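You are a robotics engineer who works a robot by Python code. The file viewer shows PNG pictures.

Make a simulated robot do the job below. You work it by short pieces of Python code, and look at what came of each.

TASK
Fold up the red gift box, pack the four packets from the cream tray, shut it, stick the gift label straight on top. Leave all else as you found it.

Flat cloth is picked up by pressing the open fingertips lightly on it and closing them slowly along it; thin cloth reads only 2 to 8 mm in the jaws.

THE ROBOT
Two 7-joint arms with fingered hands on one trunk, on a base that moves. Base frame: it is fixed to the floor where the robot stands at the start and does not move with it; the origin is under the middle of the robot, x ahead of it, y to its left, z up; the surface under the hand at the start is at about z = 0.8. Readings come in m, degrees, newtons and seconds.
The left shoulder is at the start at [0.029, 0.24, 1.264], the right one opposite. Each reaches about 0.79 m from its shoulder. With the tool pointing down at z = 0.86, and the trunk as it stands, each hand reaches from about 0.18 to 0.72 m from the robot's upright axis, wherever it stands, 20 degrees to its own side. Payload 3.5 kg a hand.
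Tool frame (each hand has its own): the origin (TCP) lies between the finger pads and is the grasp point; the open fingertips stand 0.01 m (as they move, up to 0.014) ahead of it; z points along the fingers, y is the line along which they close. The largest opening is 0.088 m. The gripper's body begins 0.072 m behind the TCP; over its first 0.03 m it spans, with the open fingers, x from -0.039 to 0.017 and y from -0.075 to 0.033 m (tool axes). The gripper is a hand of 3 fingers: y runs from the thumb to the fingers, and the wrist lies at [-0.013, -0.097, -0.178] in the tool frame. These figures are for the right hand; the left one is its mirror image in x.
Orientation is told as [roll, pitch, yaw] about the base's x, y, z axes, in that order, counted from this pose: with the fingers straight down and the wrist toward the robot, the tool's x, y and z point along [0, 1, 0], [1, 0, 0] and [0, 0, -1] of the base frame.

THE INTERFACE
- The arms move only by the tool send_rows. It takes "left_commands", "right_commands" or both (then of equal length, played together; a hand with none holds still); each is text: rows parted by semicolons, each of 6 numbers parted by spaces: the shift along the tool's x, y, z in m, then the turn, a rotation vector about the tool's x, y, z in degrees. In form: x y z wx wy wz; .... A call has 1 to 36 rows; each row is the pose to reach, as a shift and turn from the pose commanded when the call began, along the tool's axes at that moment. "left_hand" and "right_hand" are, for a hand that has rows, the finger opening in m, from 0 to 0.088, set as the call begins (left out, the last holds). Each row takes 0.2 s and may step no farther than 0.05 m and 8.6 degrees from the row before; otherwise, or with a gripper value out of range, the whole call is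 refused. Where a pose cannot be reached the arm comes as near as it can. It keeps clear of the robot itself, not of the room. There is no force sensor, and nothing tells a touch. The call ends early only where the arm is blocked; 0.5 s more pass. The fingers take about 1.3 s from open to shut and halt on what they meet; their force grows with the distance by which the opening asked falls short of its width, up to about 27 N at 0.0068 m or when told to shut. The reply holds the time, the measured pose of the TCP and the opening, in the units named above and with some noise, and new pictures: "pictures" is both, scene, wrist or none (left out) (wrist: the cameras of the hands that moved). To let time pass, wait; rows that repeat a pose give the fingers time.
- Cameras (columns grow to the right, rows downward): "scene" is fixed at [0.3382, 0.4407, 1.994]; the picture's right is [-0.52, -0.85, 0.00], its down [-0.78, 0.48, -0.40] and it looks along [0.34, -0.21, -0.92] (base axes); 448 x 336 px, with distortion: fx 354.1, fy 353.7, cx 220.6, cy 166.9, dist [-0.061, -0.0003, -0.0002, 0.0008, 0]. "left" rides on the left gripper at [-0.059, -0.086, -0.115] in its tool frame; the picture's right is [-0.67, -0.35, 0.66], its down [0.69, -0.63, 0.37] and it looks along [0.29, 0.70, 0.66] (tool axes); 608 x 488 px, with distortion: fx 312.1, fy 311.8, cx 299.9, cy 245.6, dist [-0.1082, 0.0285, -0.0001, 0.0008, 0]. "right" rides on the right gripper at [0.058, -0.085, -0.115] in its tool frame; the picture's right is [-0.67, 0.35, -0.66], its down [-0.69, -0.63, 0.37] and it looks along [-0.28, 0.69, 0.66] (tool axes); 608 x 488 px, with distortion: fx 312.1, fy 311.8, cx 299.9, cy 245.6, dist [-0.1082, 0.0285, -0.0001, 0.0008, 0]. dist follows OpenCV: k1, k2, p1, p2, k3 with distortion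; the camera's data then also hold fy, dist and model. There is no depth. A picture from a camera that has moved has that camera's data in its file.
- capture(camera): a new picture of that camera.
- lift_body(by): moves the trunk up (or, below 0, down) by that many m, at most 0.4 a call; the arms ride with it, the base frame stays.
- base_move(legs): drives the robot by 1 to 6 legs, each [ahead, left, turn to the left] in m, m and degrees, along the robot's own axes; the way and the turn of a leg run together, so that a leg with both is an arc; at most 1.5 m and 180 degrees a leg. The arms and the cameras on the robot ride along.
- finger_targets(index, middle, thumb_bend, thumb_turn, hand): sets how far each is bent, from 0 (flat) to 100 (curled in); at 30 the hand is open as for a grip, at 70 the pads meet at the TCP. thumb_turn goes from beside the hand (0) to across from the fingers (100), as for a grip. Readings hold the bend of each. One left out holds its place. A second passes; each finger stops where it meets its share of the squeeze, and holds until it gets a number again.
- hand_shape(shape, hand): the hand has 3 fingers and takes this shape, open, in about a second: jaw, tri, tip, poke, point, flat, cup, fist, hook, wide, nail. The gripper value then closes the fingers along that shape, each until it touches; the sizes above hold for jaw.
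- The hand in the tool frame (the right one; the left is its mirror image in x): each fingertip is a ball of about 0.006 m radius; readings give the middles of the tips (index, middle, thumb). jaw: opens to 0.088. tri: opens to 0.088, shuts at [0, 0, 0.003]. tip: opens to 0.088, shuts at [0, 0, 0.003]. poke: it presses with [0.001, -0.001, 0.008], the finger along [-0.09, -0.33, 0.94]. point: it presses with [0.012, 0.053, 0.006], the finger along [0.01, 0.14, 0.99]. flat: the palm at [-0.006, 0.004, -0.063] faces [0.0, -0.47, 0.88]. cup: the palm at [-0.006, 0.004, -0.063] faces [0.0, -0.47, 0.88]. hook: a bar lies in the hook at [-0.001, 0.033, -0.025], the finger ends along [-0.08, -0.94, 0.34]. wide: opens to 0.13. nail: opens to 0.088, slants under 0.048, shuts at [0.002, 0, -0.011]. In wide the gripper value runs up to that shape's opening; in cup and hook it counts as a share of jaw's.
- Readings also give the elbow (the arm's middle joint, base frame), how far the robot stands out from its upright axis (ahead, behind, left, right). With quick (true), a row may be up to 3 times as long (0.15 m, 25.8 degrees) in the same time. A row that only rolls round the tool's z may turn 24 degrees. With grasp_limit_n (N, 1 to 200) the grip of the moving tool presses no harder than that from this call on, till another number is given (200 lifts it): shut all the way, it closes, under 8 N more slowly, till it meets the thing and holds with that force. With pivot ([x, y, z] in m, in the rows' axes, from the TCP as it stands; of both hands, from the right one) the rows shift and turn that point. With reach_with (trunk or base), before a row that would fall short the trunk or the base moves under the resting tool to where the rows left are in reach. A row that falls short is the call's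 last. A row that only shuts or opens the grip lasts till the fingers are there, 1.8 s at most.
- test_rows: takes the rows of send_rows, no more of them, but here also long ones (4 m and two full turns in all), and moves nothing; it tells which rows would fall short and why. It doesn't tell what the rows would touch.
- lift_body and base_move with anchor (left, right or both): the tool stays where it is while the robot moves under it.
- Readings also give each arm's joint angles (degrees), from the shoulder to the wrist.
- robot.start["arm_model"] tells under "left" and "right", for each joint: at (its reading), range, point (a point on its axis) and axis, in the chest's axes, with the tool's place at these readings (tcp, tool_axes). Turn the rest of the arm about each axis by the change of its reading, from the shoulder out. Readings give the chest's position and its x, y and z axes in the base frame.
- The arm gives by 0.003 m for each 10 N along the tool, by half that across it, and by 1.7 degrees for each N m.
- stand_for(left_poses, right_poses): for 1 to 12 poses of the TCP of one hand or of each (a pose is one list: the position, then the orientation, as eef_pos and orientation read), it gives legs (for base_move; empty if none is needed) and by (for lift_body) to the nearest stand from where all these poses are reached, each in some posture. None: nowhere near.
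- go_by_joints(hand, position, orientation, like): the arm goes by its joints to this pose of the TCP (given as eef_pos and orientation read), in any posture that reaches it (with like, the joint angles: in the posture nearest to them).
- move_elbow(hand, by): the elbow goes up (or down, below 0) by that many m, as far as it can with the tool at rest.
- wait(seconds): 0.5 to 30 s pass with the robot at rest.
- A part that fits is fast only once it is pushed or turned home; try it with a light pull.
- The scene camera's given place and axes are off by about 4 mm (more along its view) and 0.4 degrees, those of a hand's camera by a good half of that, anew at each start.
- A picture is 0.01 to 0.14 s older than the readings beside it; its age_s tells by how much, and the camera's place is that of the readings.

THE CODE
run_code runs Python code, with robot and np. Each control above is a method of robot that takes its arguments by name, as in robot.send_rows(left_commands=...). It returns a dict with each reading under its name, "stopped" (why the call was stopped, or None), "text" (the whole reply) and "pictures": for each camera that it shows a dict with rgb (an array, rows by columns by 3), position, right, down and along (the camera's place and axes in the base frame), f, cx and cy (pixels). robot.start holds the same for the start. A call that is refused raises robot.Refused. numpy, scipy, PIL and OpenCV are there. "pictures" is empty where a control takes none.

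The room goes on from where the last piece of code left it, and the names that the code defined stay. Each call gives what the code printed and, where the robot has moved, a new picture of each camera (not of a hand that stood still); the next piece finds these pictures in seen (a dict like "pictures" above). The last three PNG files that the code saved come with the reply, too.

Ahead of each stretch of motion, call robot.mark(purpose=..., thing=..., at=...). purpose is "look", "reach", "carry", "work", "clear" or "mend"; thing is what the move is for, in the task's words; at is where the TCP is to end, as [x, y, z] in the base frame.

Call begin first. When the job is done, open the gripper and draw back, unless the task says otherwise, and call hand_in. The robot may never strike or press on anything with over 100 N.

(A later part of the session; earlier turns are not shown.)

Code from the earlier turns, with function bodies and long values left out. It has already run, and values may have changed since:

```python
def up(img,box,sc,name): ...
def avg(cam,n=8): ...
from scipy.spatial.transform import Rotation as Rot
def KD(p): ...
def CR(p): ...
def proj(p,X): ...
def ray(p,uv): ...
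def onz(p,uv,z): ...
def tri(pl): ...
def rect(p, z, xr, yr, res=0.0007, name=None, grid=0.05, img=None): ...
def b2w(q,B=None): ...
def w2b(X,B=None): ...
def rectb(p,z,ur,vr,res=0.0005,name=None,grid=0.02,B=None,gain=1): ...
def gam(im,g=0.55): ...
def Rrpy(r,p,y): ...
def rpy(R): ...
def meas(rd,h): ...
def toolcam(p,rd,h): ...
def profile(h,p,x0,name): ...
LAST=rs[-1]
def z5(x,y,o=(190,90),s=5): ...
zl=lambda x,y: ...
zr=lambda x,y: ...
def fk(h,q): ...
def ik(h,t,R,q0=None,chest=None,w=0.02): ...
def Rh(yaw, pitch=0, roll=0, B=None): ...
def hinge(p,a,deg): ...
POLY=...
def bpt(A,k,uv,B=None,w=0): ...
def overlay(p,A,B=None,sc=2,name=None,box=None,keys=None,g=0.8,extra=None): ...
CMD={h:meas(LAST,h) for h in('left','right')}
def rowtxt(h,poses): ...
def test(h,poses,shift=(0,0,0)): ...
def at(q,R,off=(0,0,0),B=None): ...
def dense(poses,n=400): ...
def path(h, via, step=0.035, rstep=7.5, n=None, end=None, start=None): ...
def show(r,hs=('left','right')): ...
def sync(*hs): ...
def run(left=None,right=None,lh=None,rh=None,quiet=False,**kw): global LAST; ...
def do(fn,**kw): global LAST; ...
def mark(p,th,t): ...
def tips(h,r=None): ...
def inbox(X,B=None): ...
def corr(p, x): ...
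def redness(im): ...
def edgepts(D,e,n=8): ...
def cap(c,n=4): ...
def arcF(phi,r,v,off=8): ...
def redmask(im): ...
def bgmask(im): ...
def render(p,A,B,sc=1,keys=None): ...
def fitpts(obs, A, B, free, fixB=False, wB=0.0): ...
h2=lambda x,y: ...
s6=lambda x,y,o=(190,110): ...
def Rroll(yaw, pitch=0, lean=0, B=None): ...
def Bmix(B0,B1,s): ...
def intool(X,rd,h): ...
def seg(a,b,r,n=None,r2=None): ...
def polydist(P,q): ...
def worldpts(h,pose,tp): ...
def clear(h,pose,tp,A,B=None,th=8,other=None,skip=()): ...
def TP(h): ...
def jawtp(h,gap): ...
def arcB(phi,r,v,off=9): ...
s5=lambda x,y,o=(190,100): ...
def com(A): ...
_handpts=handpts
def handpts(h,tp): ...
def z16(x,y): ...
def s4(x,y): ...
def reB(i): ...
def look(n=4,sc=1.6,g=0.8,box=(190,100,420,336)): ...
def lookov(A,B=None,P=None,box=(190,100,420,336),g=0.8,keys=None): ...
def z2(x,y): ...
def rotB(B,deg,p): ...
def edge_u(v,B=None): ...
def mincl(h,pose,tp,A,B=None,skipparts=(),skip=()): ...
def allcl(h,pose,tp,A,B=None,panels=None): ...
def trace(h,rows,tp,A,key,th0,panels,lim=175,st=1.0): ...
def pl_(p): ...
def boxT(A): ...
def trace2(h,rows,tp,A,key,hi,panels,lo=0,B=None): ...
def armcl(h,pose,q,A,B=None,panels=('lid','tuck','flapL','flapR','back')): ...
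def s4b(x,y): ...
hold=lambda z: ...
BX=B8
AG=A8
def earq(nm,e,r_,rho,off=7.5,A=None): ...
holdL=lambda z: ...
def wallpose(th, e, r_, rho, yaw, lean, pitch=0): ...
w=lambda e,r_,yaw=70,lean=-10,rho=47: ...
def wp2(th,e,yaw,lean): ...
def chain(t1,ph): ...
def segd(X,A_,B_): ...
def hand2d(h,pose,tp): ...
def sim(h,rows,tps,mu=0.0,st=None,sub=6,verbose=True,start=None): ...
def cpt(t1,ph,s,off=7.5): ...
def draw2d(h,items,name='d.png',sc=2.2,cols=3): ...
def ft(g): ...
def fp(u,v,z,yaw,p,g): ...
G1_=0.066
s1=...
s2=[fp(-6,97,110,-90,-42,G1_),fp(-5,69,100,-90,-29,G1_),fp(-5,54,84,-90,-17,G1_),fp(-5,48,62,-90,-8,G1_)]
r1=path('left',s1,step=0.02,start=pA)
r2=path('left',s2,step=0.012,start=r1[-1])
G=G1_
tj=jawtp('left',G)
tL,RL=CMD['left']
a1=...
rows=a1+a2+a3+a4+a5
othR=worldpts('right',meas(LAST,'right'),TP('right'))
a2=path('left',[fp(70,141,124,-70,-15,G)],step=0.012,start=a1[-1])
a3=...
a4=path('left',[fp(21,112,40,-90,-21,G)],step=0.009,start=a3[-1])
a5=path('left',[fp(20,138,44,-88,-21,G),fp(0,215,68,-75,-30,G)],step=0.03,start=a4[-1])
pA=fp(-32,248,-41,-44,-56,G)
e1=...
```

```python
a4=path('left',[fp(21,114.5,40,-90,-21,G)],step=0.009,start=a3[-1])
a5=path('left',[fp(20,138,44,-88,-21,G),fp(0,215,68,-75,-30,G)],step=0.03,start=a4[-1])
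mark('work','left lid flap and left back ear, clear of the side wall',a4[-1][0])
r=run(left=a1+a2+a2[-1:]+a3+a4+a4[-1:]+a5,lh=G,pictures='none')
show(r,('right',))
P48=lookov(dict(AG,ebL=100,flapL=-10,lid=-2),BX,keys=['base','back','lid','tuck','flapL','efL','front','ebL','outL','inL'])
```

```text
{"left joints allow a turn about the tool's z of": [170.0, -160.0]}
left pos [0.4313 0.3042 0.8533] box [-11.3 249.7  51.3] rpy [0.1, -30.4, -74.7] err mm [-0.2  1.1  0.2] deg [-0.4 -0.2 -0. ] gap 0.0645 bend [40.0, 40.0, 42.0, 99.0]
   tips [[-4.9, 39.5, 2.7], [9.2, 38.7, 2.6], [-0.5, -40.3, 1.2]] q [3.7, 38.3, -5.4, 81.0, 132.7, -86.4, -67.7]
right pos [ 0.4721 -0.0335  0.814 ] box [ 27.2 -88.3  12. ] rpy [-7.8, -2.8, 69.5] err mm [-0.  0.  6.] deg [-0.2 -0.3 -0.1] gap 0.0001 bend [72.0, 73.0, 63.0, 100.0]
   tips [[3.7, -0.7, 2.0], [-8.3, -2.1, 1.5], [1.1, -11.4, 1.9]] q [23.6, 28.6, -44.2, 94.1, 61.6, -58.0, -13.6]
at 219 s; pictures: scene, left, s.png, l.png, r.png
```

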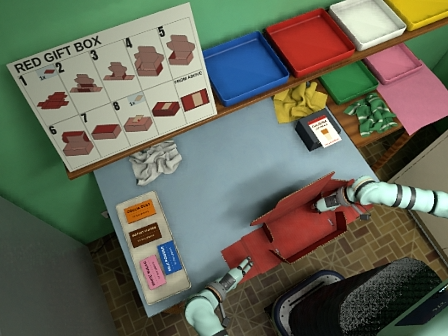

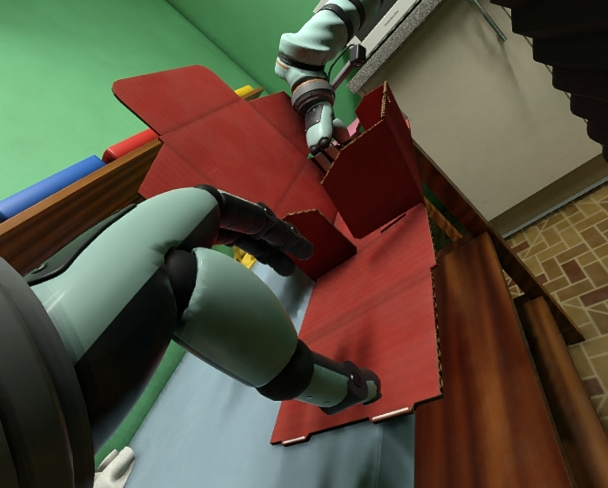

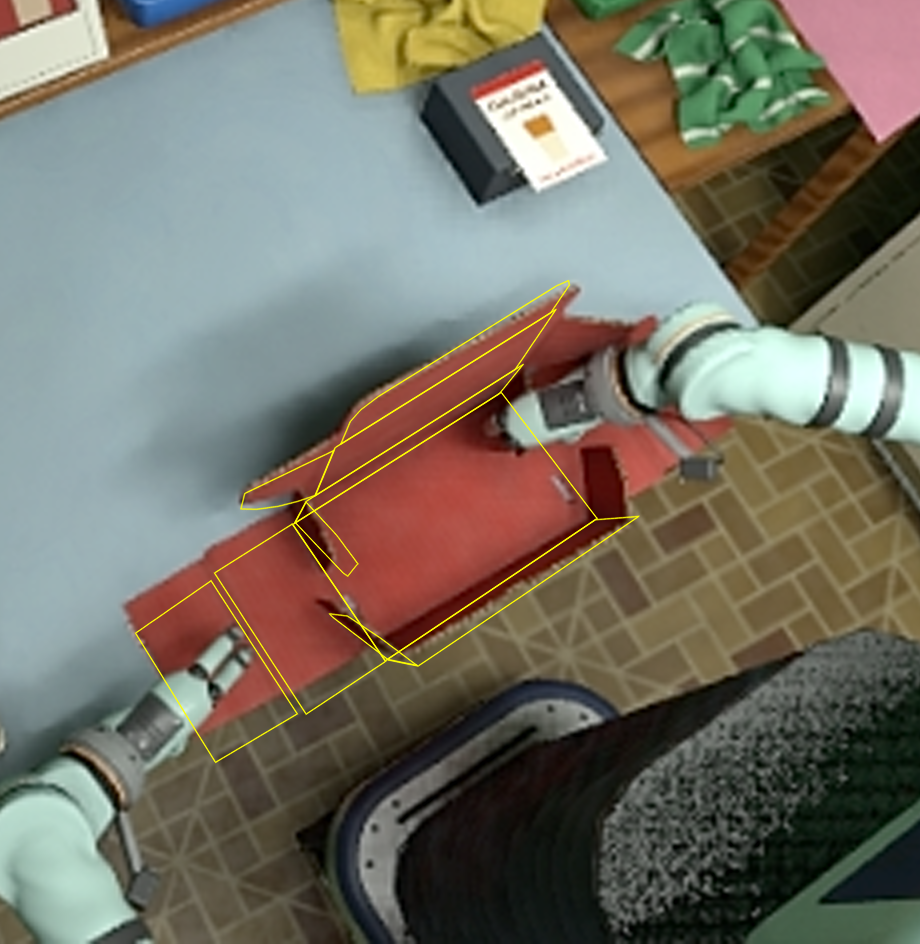

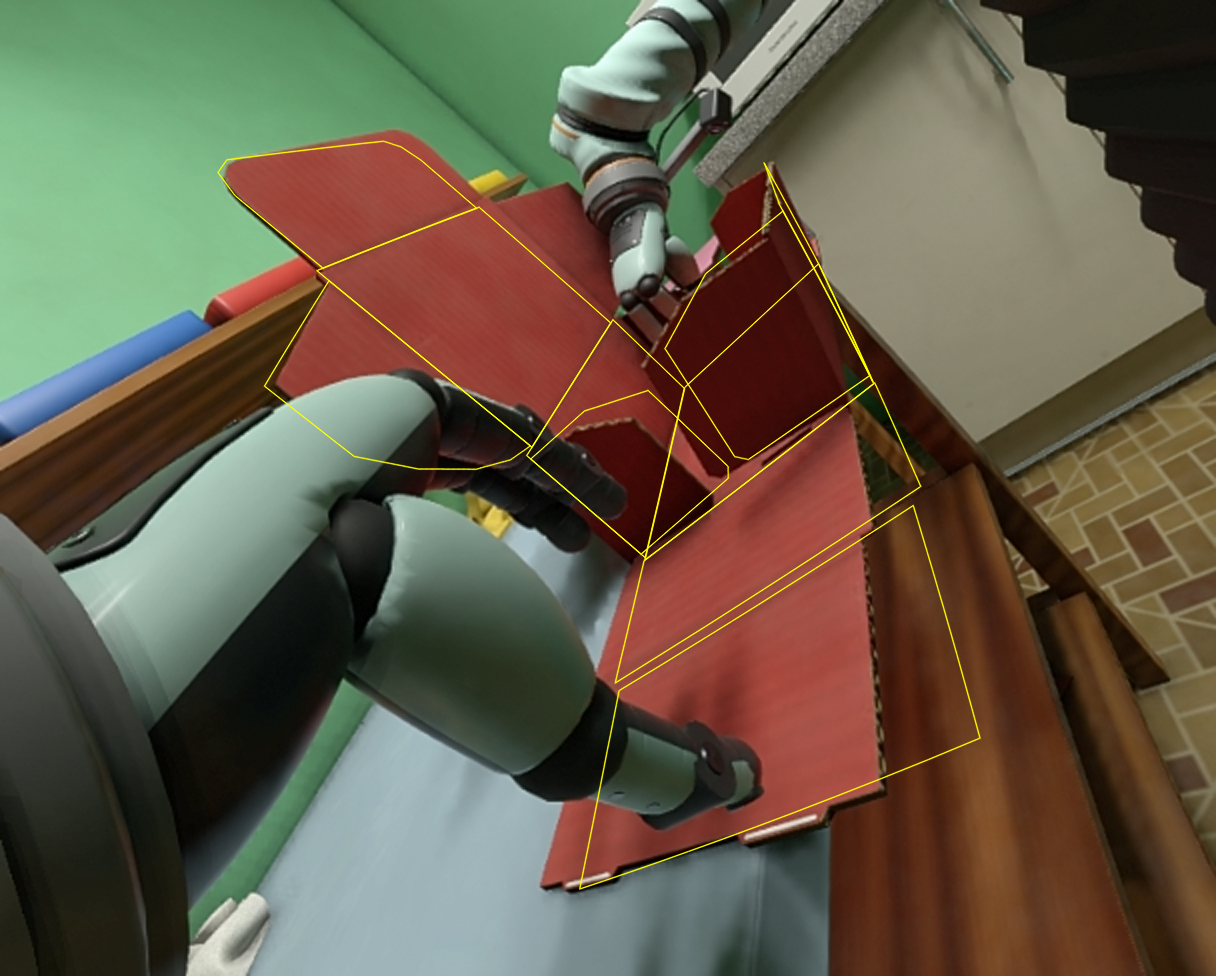

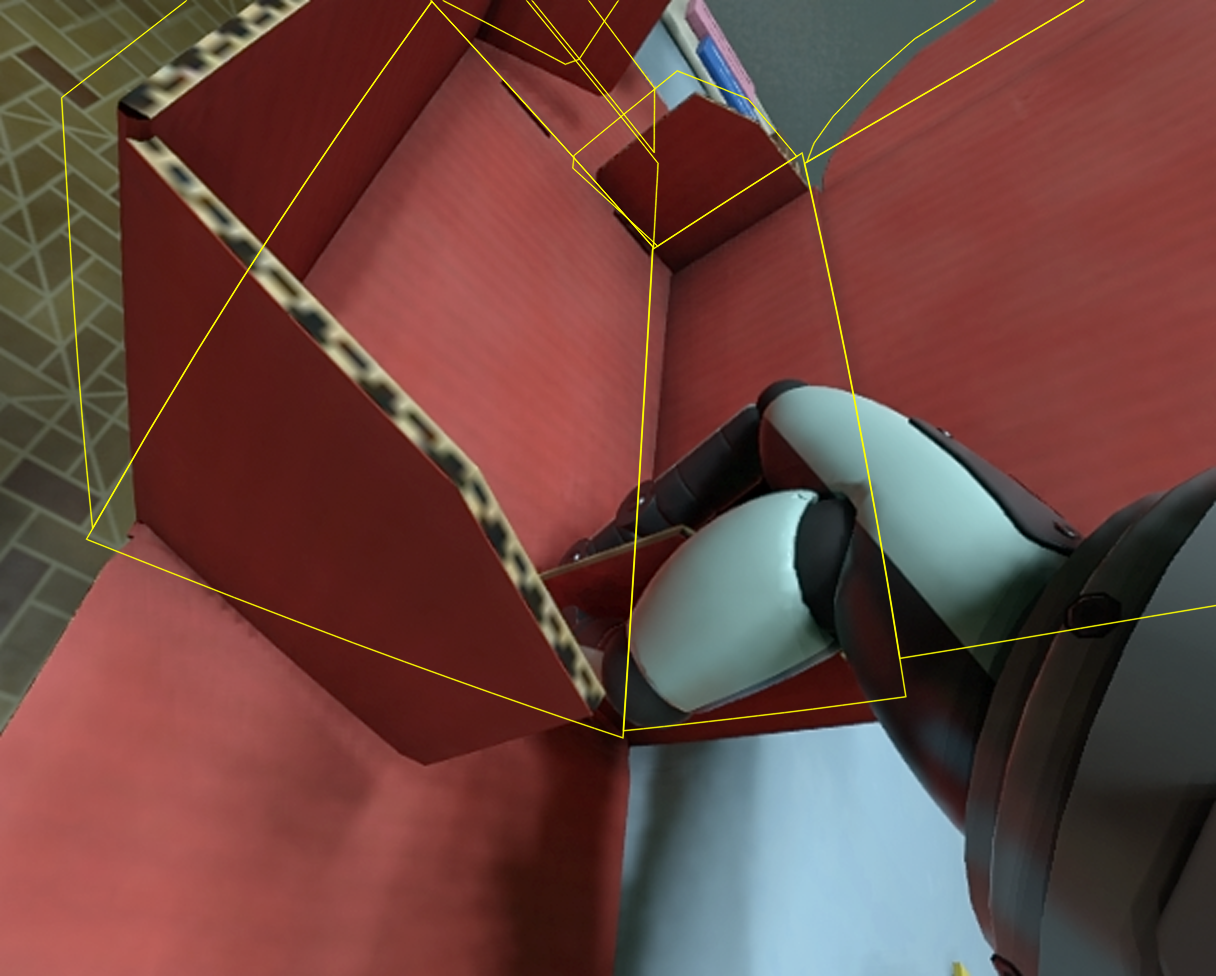

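```python
P49={c:cap(c) for c in('scene','left','right')}
ps=P48['scene'];pr=P48['right'];pl=P48['left']
obs=[(pl,z2(884,792),'inL',(-60.5,275)),(pl,z2(543,885),'inL',(60.5,275)),(pl,z2(862,531),'outL',(-68,192)),(pl,z2(597,678),'outL',(68,192)),
(pr,z2(503,82),'base',(-49,107)),(pr,z2(549,135),'base',(-21.5,107)),(pr,z2(615,212),'base',(21.5,107)),(pr,z2(672,272),'base',(67.5,112)),(pr,z2(630,745),'base',(67.5,-112)),
(ps,s4(124,606),'inL',(60.5,275)),(ps,s4(553,476),'base',(-21.5,-107)),(ps,s4(572,502),'base',(-49,-107)),
(pr,z2(697,93),'ebL',(127,173)),(pr,z2(598,176),'ebL',(75,173)),(pl,z2(633,420),'ebL',(127,173)),(pr,z2(813,189),'back',(146,110.5)),
(pl,z2(320,276),'lid',(274,102)),(pl,z2(277,388),'flapL',(245,171)),(ps,s4(245,497),'flapL',(245,171)),(ps,s4(563,314),'lid',(274,-102)),
(pl,z2(645,366),'efL',(-127,173)),(pl,z2(712,473),'efL',(-75,173)),(pr,z2(123,103),'front',(-146,-110.5)),(pl,z2(768,236),'front',(-146,110.5))]
A9,B9=fitpts(obs,dict(AG,ebL=82,flapL=-5,lid=0),rotB(BX,-3.5,np.array([0.51,-0.055])),['back','lid','ebL','flapL','front','efL'])
print([(v,round(edge_u(v,B9))) for v in(-275,-192,-112,0,112,192,275)])
lookov(A9,B9,P49);
```

```text
c [0.4544 0.0546] yaw -2.39 {'back': 91.8, 'lid': 1.8, 'ebL': 94.0, 'flapL': -0.4, 'front': 71.4, 'efL': 59.7} res [1.8 3.2 1.3 8.1 2.7 1.9 2.4 0.7 1.6 0.5 2.3 1.4 0.8 1.1 3.2 3.1 1.2 4.1 3.3 0.3 0.6 3.1 3.1 2.9]
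[(-275, -53), (-192, -49), (-112, -45), (0, -39), (112, -34), (192, -30), (275, -25)]
at 219 s; pictures: s.png, l.png, r.png
```

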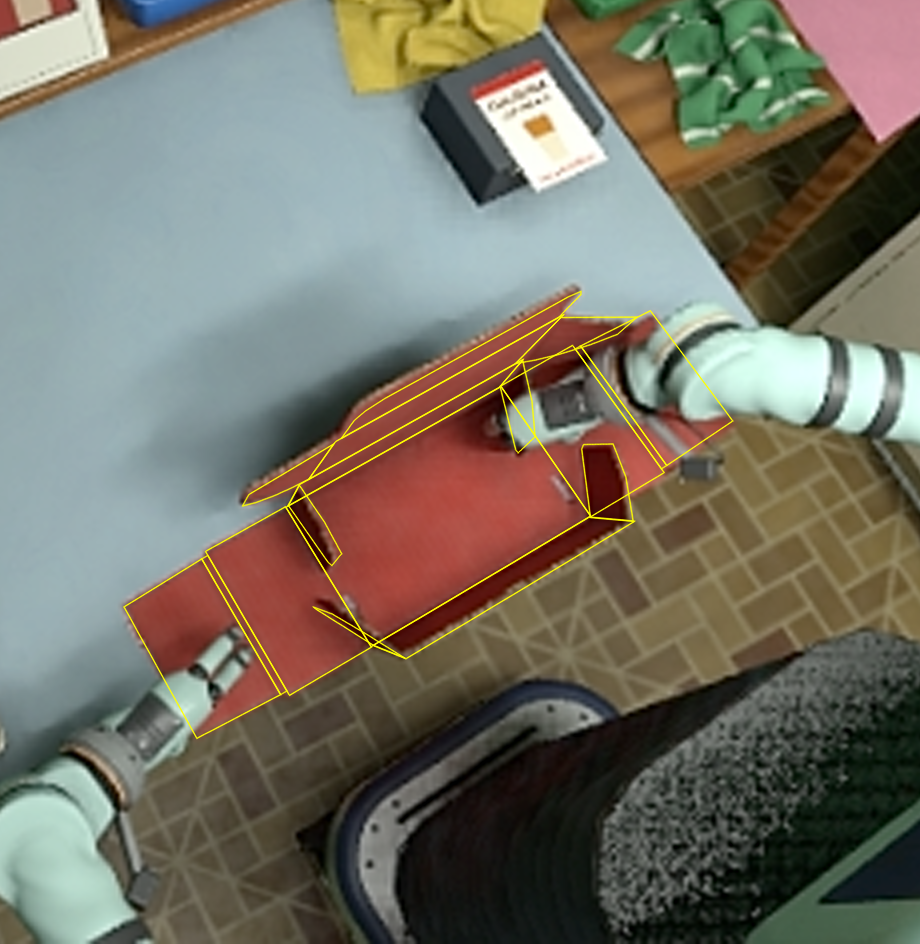

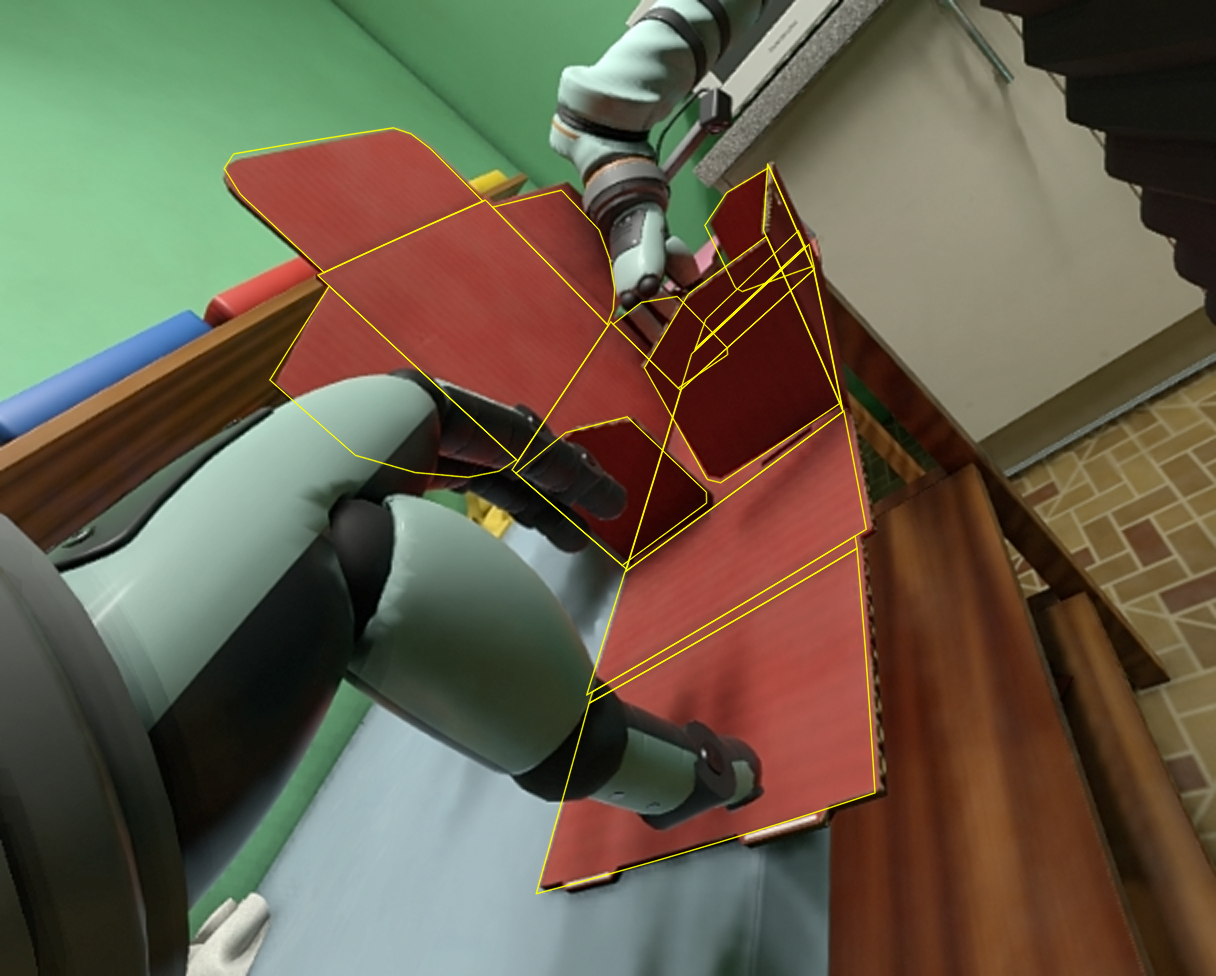

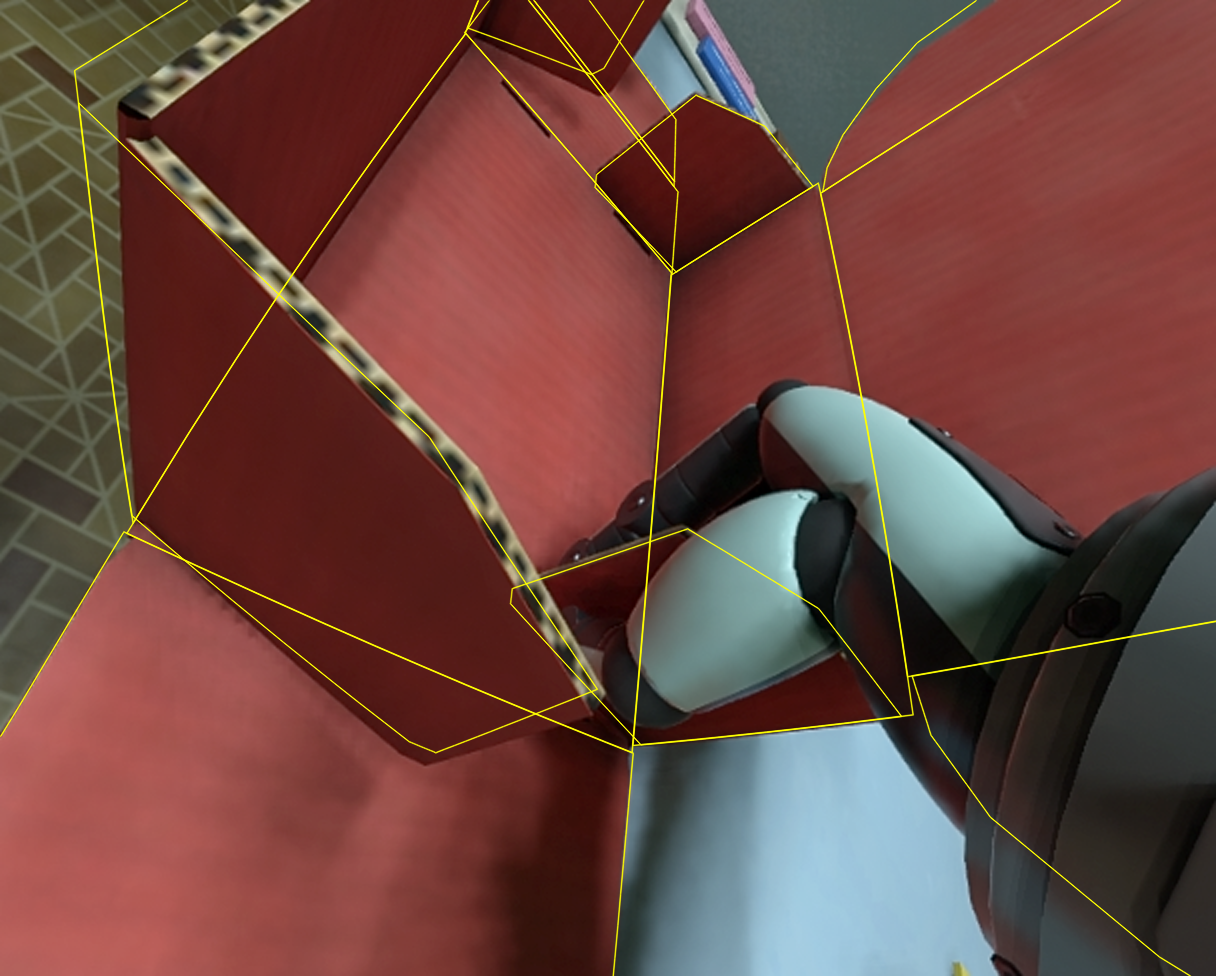

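```python
import inspect
print(POLY);print(A9,B9);print(AG,BX)
BX=B9
P=lookov(A9,B9)
```

```text
{'base': [(-67.5, -112.5), (67.5, -112.5), (67.5, 112.5), (-67.5, 112.5)], 'front': [(-146, -110.5), (-67.5, -110.5), (-67.5, 110.5), (-146, 110.5)], 'back': [(146, -110.5), (67.5, -110.5), (67.5, 110.5), (146, 110.5)], 'lid': [(146, -102), (274, -102), (274, 102), (146, 102)], 'tuck': [(274, -97), (325, -97), (340, -91), (347, -77), (347, 77), (340, 91), (325, 97), (274, 97)], 'ebL': [(70.5, 110.5), (70.5, 169), (75, 173), (127, 173), (141, 146), (143.5, 110.5)], 'efL': [(-70.5, 110.5), (-70.5, 169), (-75, 173), (-127, 173), (-141, 146), (-143.5, 110.5)], 'flapL': [(147, 102), (151, 118), (161, 136), (180, 156), (202, 171), (245, 171), (267, 102)], 'outL': [(-68, 112.5), (68, 112.5), (68, 192), (-68, 192)], 'spL': [(-64, 192), (64, 192), (64, 198), (-64, 198)], 'inL': [(-64, 198), (64, 198), (60.5, 275), (-60.5, 275)], 'ebR': [(70.5, -110.5), (70.5, -169), (75, -173), (127, -173), (141, -146), (143.5, -110.5)], 'efR': [(-70.5, -110.5), (-70.5, -169), (-75, -173), (-127, -173), (-141, -146), (-143.5, -110.5)], 'flapR': [(147, -102), (151, -118), (161, -136), (180, -156), (202, -171), (245, -171), (267, -102)], 'outR': [(-68, -112.5), (68, -112.5), (68, -192), (-68, -192)], 'spR': [(-64, -192), (64, -192), (64, -198), (-64, -198)], 'inR': [(-64, -198), (64, -198), (60.5, -275), (-60.5, -275)]}
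{'front': np.float64(71.39223794022011), 'efL': np.float64(59.74907883821629), 'efR': 68, 'back': np.float64(91.80589324716588), 'flapR': 22, 'lid': np.float64(1.7987696682927778), 'ebR': 111, 'outL': 0, 'root': None, 'outR': 0, 'inR': 0, 'rock': 0, 'dz': 0, 'ebL': np.float64(94.01810660274805), 'flapL': np.float64(-0.3739657868300723)} {'c': array([0.4544, 0.0546]), 'a': np.float64(-0.04178987720381047)}
{'front': 76, 'efL': 68, 'efR': 68, 'back': 91, 'flapR': 22, 'lid': 2.5, 'ebR': 111, 'outL': 0, 'root': None, 'outR': 0, 'inR': 0, 'rock': 0, 'dz': 0, 'ebL': 69, 'flapL': 2} {'c': array([0.4443, 0.0546]), 'a': np.float64(0.006960840610925478)}
at 219 s; pictures: s.png, l.png, r.png
```

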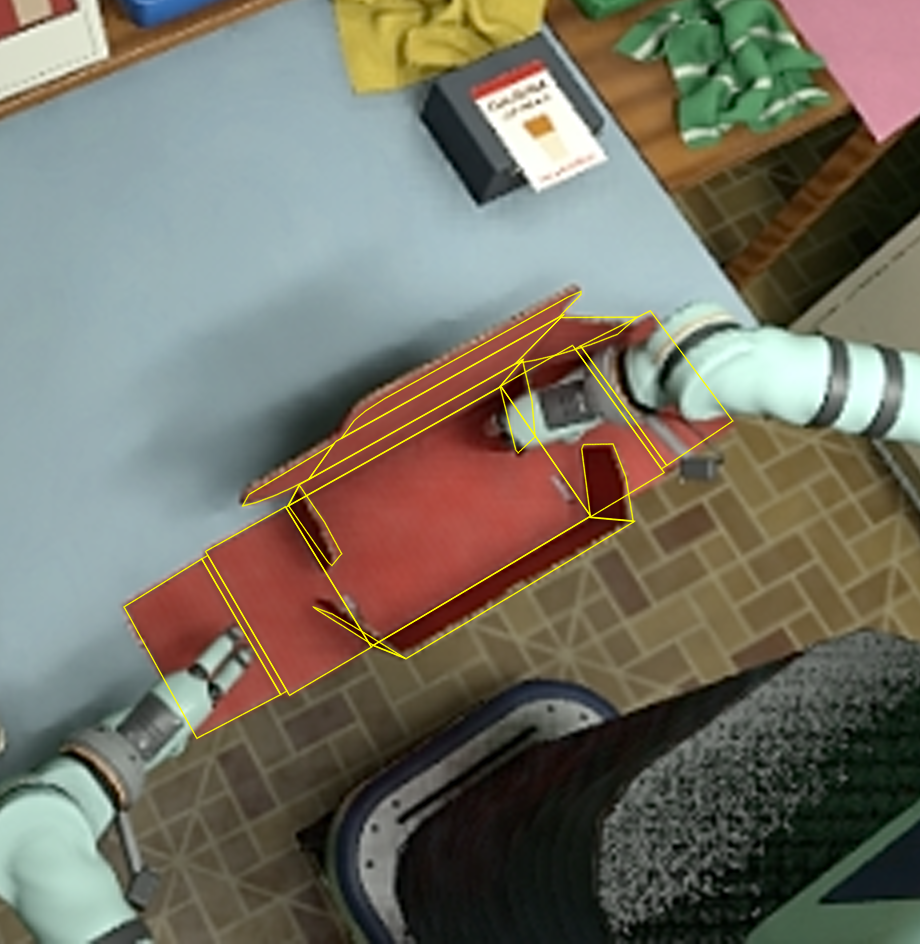

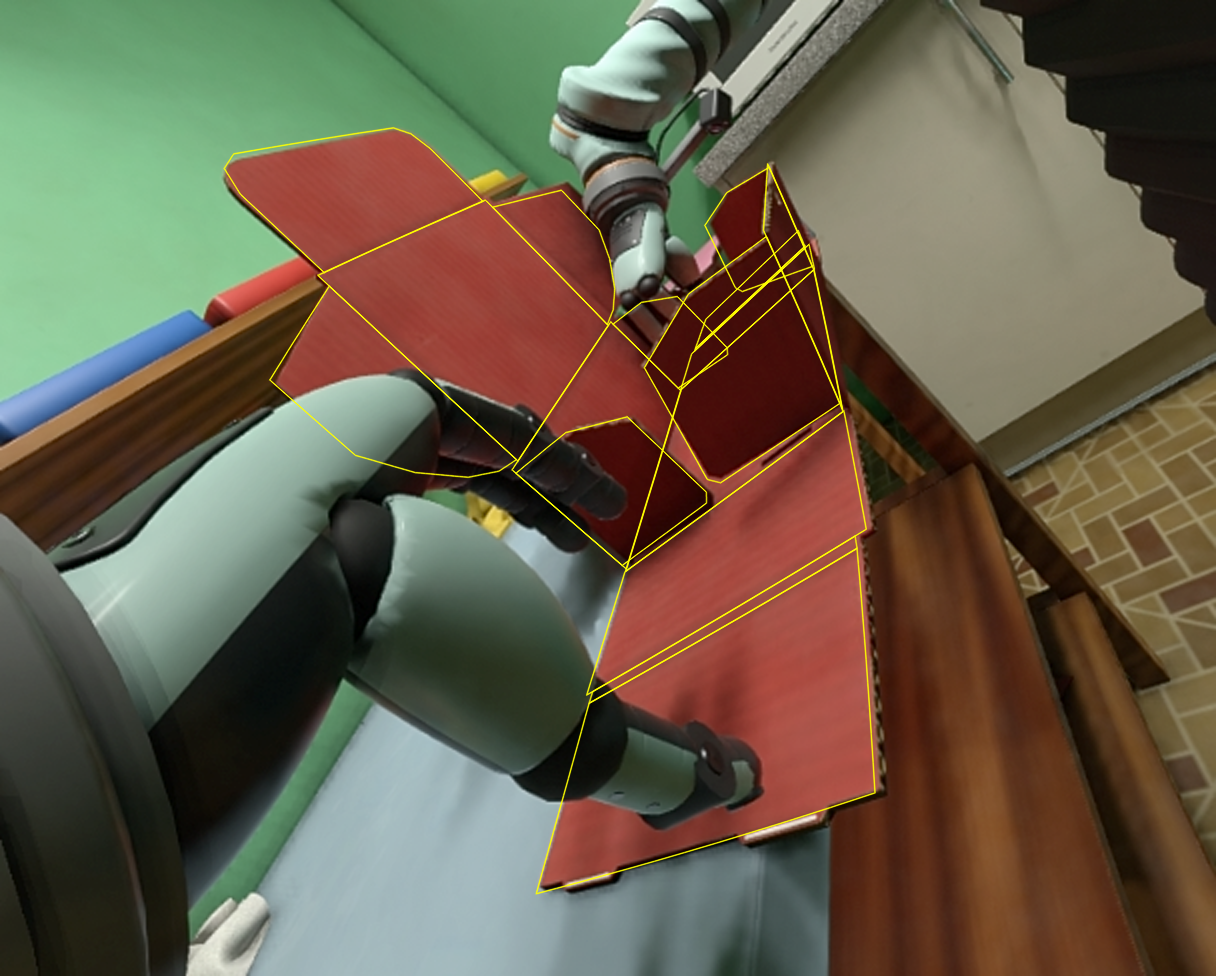

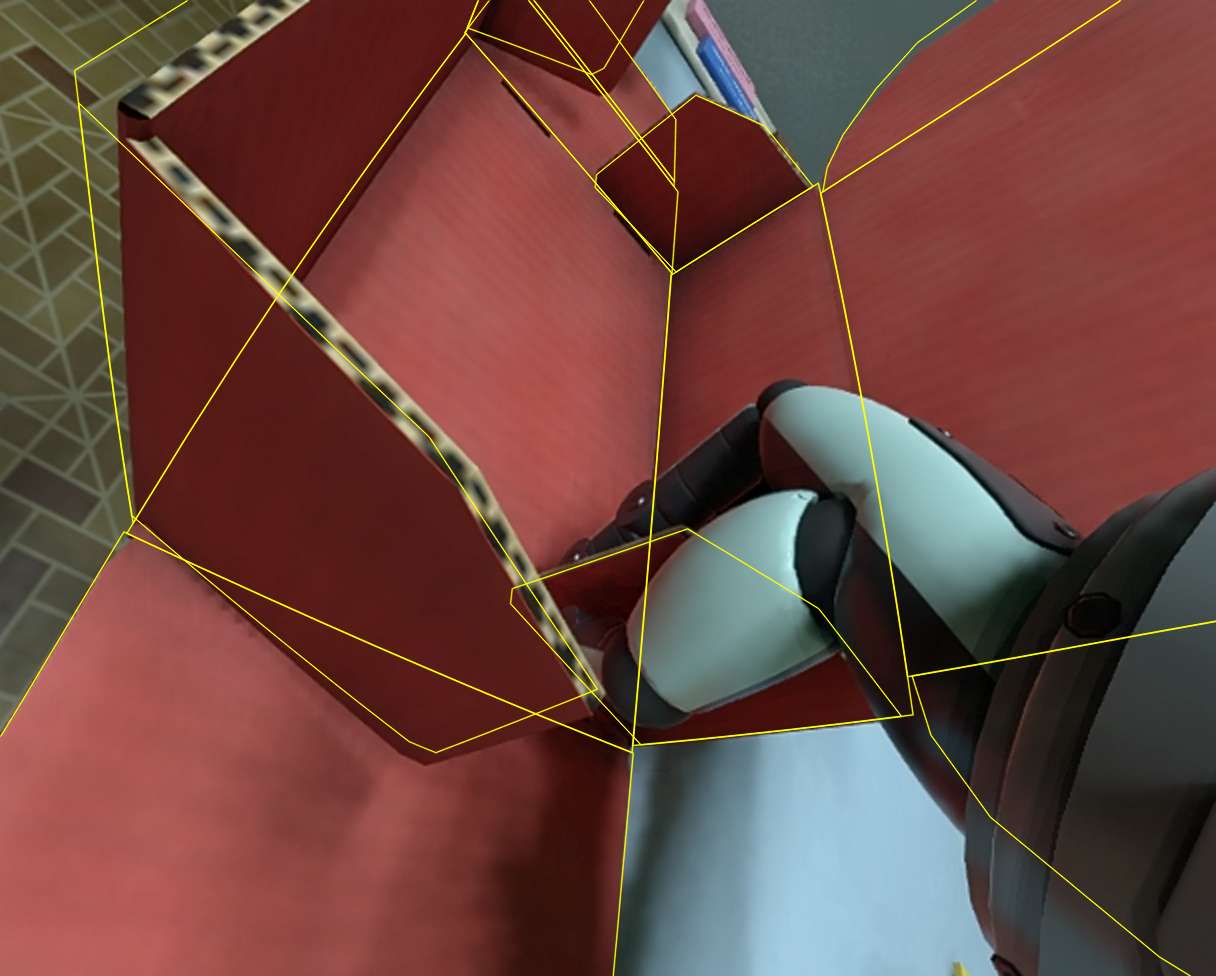

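```python
obs=[(P['right'],z2(128,100),'front',(-146,-110.5)),(P['right'],z2(425,764),'efR',(-72,-171.5)),(P['right'],z2(590,716),'efR',(-127,-173)),(P['right'],z2(133,518),'base',(-67.5,-112.5)),
(P['right'],z2(672,272),'base',(67.5,111)),(P['right'],z2(470,33),'base',(-67.5,111)),(P['right'],z2(634,748),'base',(67.5,-111)),
(P['left'],z2(770,165),'front',(-146,110.5)),(P['left'],z2(843,408),'base',(-67.5,111)),(P['left'],z2(627,570),'base',(67.5,111)),(P['left'],z2(712,482),'efL',(-72,171.5)),(P['left'],z2(648,366),'efL',(-127,173)),
(P['left'],z2(884,794),'inL',(-60.5,275)),(P['left'],z2(538,890),'inL',(60.5,275))]
A10,B10=fitpts(obs,A9,B9,['front','efL','efR'])
for v in (112,192,230,250,275): print(v,edge_u(v,B10))
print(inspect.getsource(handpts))
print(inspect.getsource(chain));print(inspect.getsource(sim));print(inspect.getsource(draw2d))
show(LAST)
```

```text
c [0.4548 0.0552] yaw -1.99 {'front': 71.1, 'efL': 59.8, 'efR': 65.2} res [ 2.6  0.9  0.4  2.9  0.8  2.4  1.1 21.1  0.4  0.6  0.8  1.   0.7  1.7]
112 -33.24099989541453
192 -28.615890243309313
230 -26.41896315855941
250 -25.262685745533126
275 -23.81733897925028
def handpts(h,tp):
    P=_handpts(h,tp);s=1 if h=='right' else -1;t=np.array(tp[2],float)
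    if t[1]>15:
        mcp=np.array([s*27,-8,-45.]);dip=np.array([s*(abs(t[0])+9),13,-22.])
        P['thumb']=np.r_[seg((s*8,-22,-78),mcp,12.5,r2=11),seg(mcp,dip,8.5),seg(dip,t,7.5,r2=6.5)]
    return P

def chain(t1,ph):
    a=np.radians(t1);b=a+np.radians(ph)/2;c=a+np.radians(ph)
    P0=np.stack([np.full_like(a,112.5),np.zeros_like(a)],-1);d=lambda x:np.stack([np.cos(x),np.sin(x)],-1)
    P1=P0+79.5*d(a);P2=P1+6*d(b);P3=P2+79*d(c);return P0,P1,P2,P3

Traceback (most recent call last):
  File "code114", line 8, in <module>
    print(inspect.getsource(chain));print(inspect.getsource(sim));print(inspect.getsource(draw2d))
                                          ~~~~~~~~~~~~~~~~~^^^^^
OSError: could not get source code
at 219 s; pictures: none, as the robot has not moved
```

```python
BX=B10;AG=dict(A10)
show(LAST)
tR,RR=CMD['right'];print(inbox(tR),rpy(RR))
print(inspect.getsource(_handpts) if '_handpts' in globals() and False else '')
tm,Rm=meas(LAST,'right')
axv=np.array([-np.sin(BX['a']),np.cos(BX['a']),0])
for dl in (0,3,6,9,12):
    R2=Rot.from_rotvec(axv*np.radians(dl)).as_matrix()@Rm
    print(dl,allcl('right',(tm,R2),TP('right'),AG,panels=['lid','flapR','tuck','back']))
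print(G)
via=[fp(-50,285,45,-56,-44,G),fp(-88,300,-10,-46,-53,G),fp(-76,284,-41,-44,-56,G),fp(-44,250,-41,-44,-56,G)]
e1=path('left',via,0.035,7.5,end=0.012)
for p in e1: print(inbox(p[0]).round(),clear('left',p,jawtp('left',G),AG,th=10))
print(test('left',e1))
```

```text
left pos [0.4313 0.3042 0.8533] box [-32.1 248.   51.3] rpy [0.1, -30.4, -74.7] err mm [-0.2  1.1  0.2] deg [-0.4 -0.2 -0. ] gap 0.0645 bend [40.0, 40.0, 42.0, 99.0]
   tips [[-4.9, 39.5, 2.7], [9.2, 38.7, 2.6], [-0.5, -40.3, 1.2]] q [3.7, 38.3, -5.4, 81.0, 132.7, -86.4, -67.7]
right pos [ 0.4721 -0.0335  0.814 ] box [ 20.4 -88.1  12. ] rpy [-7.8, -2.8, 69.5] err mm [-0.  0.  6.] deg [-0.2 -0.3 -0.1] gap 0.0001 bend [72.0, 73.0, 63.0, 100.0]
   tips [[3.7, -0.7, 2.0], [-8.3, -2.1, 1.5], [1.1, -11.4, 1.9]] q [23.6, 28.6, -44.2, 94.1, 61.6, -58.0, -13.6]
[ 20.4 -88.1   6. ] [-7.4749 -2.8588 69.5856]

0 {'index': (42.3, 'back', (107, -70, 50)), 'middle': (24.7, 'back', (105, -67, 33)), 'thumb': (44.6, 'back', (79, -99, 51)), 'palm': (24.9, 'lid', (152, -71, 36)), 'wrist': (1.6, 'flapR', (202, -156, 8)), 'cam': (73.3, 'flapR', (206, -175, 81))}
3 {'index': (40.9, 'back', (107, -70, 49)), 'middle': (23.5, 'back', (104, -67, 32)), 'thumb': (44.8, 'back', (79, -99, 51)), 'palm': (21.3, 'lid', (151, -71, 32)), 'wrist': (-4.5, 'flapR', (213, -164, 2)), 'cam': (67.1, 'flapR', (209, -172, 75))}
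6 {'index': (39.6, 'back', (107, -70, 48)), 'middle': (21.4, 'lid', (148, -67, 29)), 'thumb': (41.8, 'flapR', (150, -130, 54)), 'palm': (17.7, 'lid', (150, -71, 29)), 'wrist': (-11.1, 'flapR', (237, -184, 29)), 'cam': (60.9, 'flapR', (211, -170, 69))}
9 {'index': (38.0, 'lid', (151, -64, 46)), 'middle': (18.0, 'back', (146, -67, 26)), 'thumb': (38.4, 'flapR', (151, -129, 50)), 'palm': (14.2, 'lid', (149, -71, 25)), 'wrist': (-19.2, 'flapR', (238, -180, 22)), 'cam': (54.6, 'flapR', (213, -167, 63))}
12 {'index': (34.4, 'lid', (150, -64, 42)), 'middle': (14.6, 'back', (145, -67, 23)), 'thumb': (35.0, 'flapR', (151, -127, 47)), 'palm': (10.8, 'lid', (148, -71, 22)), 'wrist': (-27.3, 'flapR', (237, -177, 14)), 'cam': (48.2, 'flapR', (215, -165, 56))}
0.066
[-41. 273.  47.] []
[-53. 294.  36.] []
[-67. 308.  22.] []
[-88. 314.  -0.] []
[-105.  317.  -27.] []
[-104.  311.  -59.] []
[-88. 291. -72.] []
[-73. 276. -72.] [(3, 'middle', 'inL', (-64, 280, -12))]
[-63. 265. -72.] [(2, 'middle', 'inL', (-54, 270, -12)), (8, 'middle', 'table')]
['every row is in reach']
at 219 s; pictures: scene
```

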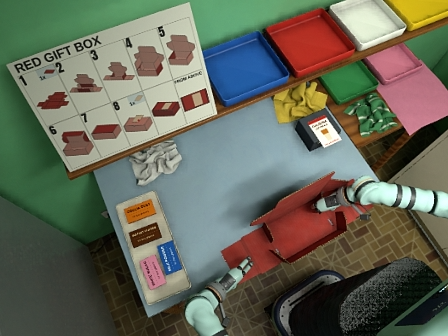

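```python
via=[fp(-50,285,45,-56,-44,G),fp(-88,300,-10,-46,-53,G),fp(-78,286,-43,-44,-56,G),fp(-43,248,-44,-44,-56,G)]
e1=path('left',via,0.035,7.5,end=0.015)
for p in e1[-4:]: print(inbox(p[0]).round(),clear('left',p,jawtp('left',G),AG,th=10))
v1=[fp(-41,243,0,-54,-56,G),fp(-34,236,35,-62,-55,G),fp(-29,226,64,-69,-54,G),fp(-22,200,99,-78,-52,G),fp(-12,163,119,-86,-50,G),fp(-3,126,117,-90,-49,G)]
s1=path('left',v1,0.016,6,start=e1[-1])
def ftip(p,g=None): return inbox(p[0]+p[1]@ft(g or G))
for p in s1: print(ftip(p).round(),clear('left',p,jawtp('left',G),AG,th=10,skip=('outL','spL','inL')))
print(test('left',e1+s1))
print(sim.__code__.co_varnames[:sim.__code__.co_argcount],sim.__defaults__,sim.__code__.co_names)
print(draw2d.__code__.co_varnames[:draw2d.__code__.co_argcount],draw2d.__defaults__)
```

```text
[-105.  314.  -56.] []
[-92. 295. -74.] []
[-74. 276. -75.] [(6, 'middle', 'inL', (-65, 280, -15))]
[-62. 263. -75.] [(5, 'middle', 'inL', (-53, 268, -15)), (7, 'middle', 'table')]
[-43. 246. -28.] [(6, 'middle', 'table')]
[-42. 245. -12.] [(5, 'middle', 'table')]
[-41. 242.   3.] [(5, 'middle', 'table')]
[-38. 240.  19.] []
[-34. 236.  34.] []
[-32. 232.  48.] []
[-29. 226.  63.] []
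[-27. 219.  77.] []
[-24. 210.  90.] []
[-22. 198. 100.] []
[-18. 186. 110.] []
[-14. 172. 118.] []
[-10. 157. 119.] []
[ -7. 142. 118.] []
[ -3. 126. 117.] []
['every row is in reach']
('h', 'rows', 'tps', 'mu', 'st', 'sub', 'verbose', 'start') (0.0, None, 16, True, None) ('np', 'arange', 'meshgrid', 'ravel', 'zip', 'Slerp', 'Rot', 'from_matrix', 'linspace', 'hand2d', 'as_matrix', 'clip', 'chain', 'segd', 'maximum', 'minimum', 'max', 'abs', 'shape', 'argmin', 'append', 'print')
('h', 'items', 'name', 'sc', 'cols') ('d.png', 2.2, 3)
at 219 s; pictures: scene
```

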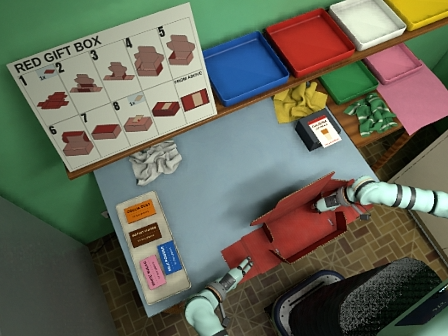

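```python
v2=[fp(0,97,110,-90,-42,G),fp(0,69,100,-90,-29,G),fp(0,54,84,-90,-17,G),fp(0,48,62,-90,-8,G)]
s2=path('left',v2,0.014,5,start=s1[-1])
rows=s1+s2;tps=[jawtp('left',G)]*len(rows)
res=sim('left',rows,tps,start=e1[-1])
print(type(res),len(res),res[0] if not isinstance(res[0],tuple) else [type(x) for x in res[0]])
```

```text
t1   4 ph   0 | inner middle s=68 d= 0.2 | outer index s=80 d=52.3
t1  10 ph   0 | inner middle s=68 d= 0.0 | outer index s=80 d=47.8
t1  14 ph   4 | inner middle s=68 d= 0.3 | outer index s=80 d=43.5
t1  18 ph   8 | inner middle s=70 d= 0.0 | outer index s=80 d=40.4
t1  21 ph  11 | inner middle s=72 d= 0.2 | outer index s=80 d=39.0
t1  25 ph  15 | inner middle s=75 d= 0.3 | outer index s=79 d=39.3
t1  29 ph  18 | inner middle s=78 d= 0.2 | outer index s=80 d=40.8
t1  32 ph  22 | inner middle s=79 d= 0.3 | outer index s=80 d=42.9
t1  38 ph  23 | inner index s=45 d=-0.0 | outer index s=79 d=44.2
t1  44 ph  26 | inner index s=46 d=-0.0 | outer index s=80 d=45.2
t1  50 ph  27 | inner index s=47 d= 0.0 | outer index s=80 d=46.3
t1  54 ph  33 | inner index s=48 d=-0.0 | outer index s=80 d=47.0
t1  54 ph  49 | inner index s=48 d= 0.1 | outer thumb s=80 d=42.4
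t1  56 ph  63 | inner index s=49 d=-0.0 | outer thumb s=80 d=29.2
t1  56 ph  76 | inner index s=54 d=-0.0 | outer thumb s=80 d=15.1
t1  53 ph  91 | inner index s=65 d= 0.0 | outer thumb s=79 d= 1.3
t1  59 ph  94 | inner index s=65 d= 0.1 | outer thumb s=72 d= 0.1
t1  66 ph  95 | inner middle s=64 d= 0.1 | outer thumb s=69 d= 0.1
t1  71 ph  96 | inner index s=64 d= 0.0 | outer thumb s=68 d= 0.1
t1  76 ph  97 | inner middle s=64 d=-0.1 | outer thumb s=79 d= 0.2
t1  79 ph  99 | inner index s=64 d=-0.0 | outer thumb s=80 d=-0.1
t1  82 ph 103 | inner middle s=64 d= 0.1 | outer thumb s=79 d= 0.2
t1  85 ph 109 | inner index s=64 d= 0.3 | outer thumb s=80 d= 0.2
t1  88 ph 118 | inner middle s=66 d= 0.2 | outer thumb s=80 d= 0.2
<class 'tuple'> 4 87.56999999999972
at 219 s; pictures: none, as the robot has not moved
```

```python
mark('reach','left side wall of the red gift box',e1[-1][0])
r=run(left=e1,quiet=True);show(r,['left'])
t,R=meas(r,'left')
if not r['stopped'] and np.linalg.norm(t-CMD['left'][0])<0.003:
    mark('work','left side wall of the red gift box',s2[-1][0])
    r=run(left=s1[:10],quiet=True);show(r)
    AG.update(outL=44,spL=13,inL=13)
P=lookov(AG)
```

```text
{"left joints allow a turn about the tool's z of": [0.0, -90.0]}
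left pos [0.4019 0.3208 0.7275] box [-62.1 263.6 -74.5] rpy [0.3, -56.0, -46.4] err mm [-0.2  0.2  0.2] deg [ 0.1 -0.1 -0.2] gap 0.0645 bend [40.0, 40.0, 42.0, 99.0]
   tips [[-4.9, 39.5, 2.7], [9.2, 38.7, 2.6], [-0.5, -40.3, 1.2]] q [11.1, 14.2, 37.1, 24.9, 138.5, -111.7, -103.0]
{"left joints allow a turn about the tool's z of": [160.0, -180.0]}
left pos [0.4341 0.2793 0.8718] box [-28.4 223.2  69.8] rpy [0.2, -51.8, -80.6] err mm [ 0.3 -0.6 -1.8] deg [ 0.1 -0.1  0. ] gap 0.0647 bend [40.0, 40.0, 42.0, 99.0]
   tips [[-4.9, 39.5, 2.7], [9.2, 38.7, 2.6], [-0.5, -40.3, 1.2]] q [10.8, 20.2, 15.6, 64.3, 147.1, -123.3, -58.9]
right pos [ 0.4719 -0.0336  0.8138] box [ 20.2 -88.2  11.8] rpy [-7.8, -2.8, 69.5] err mm [-0.2 -0.1  5.8] deg [-0.2 -0.3 -0.1] gap 0.0001 bend [72.0, 73.0, 63.0, 100.0]
   tips [[3.7, -0.7, 2.0], [-8.3, -2.1, 1.5], [1.1, -11.4, 1.9]] q [23.5, 28.6, -44.3, 94.0, 61.5, -58.0, -13.6]
at 223 s; pictures: scene, left, s.png, l.png, r.png
```

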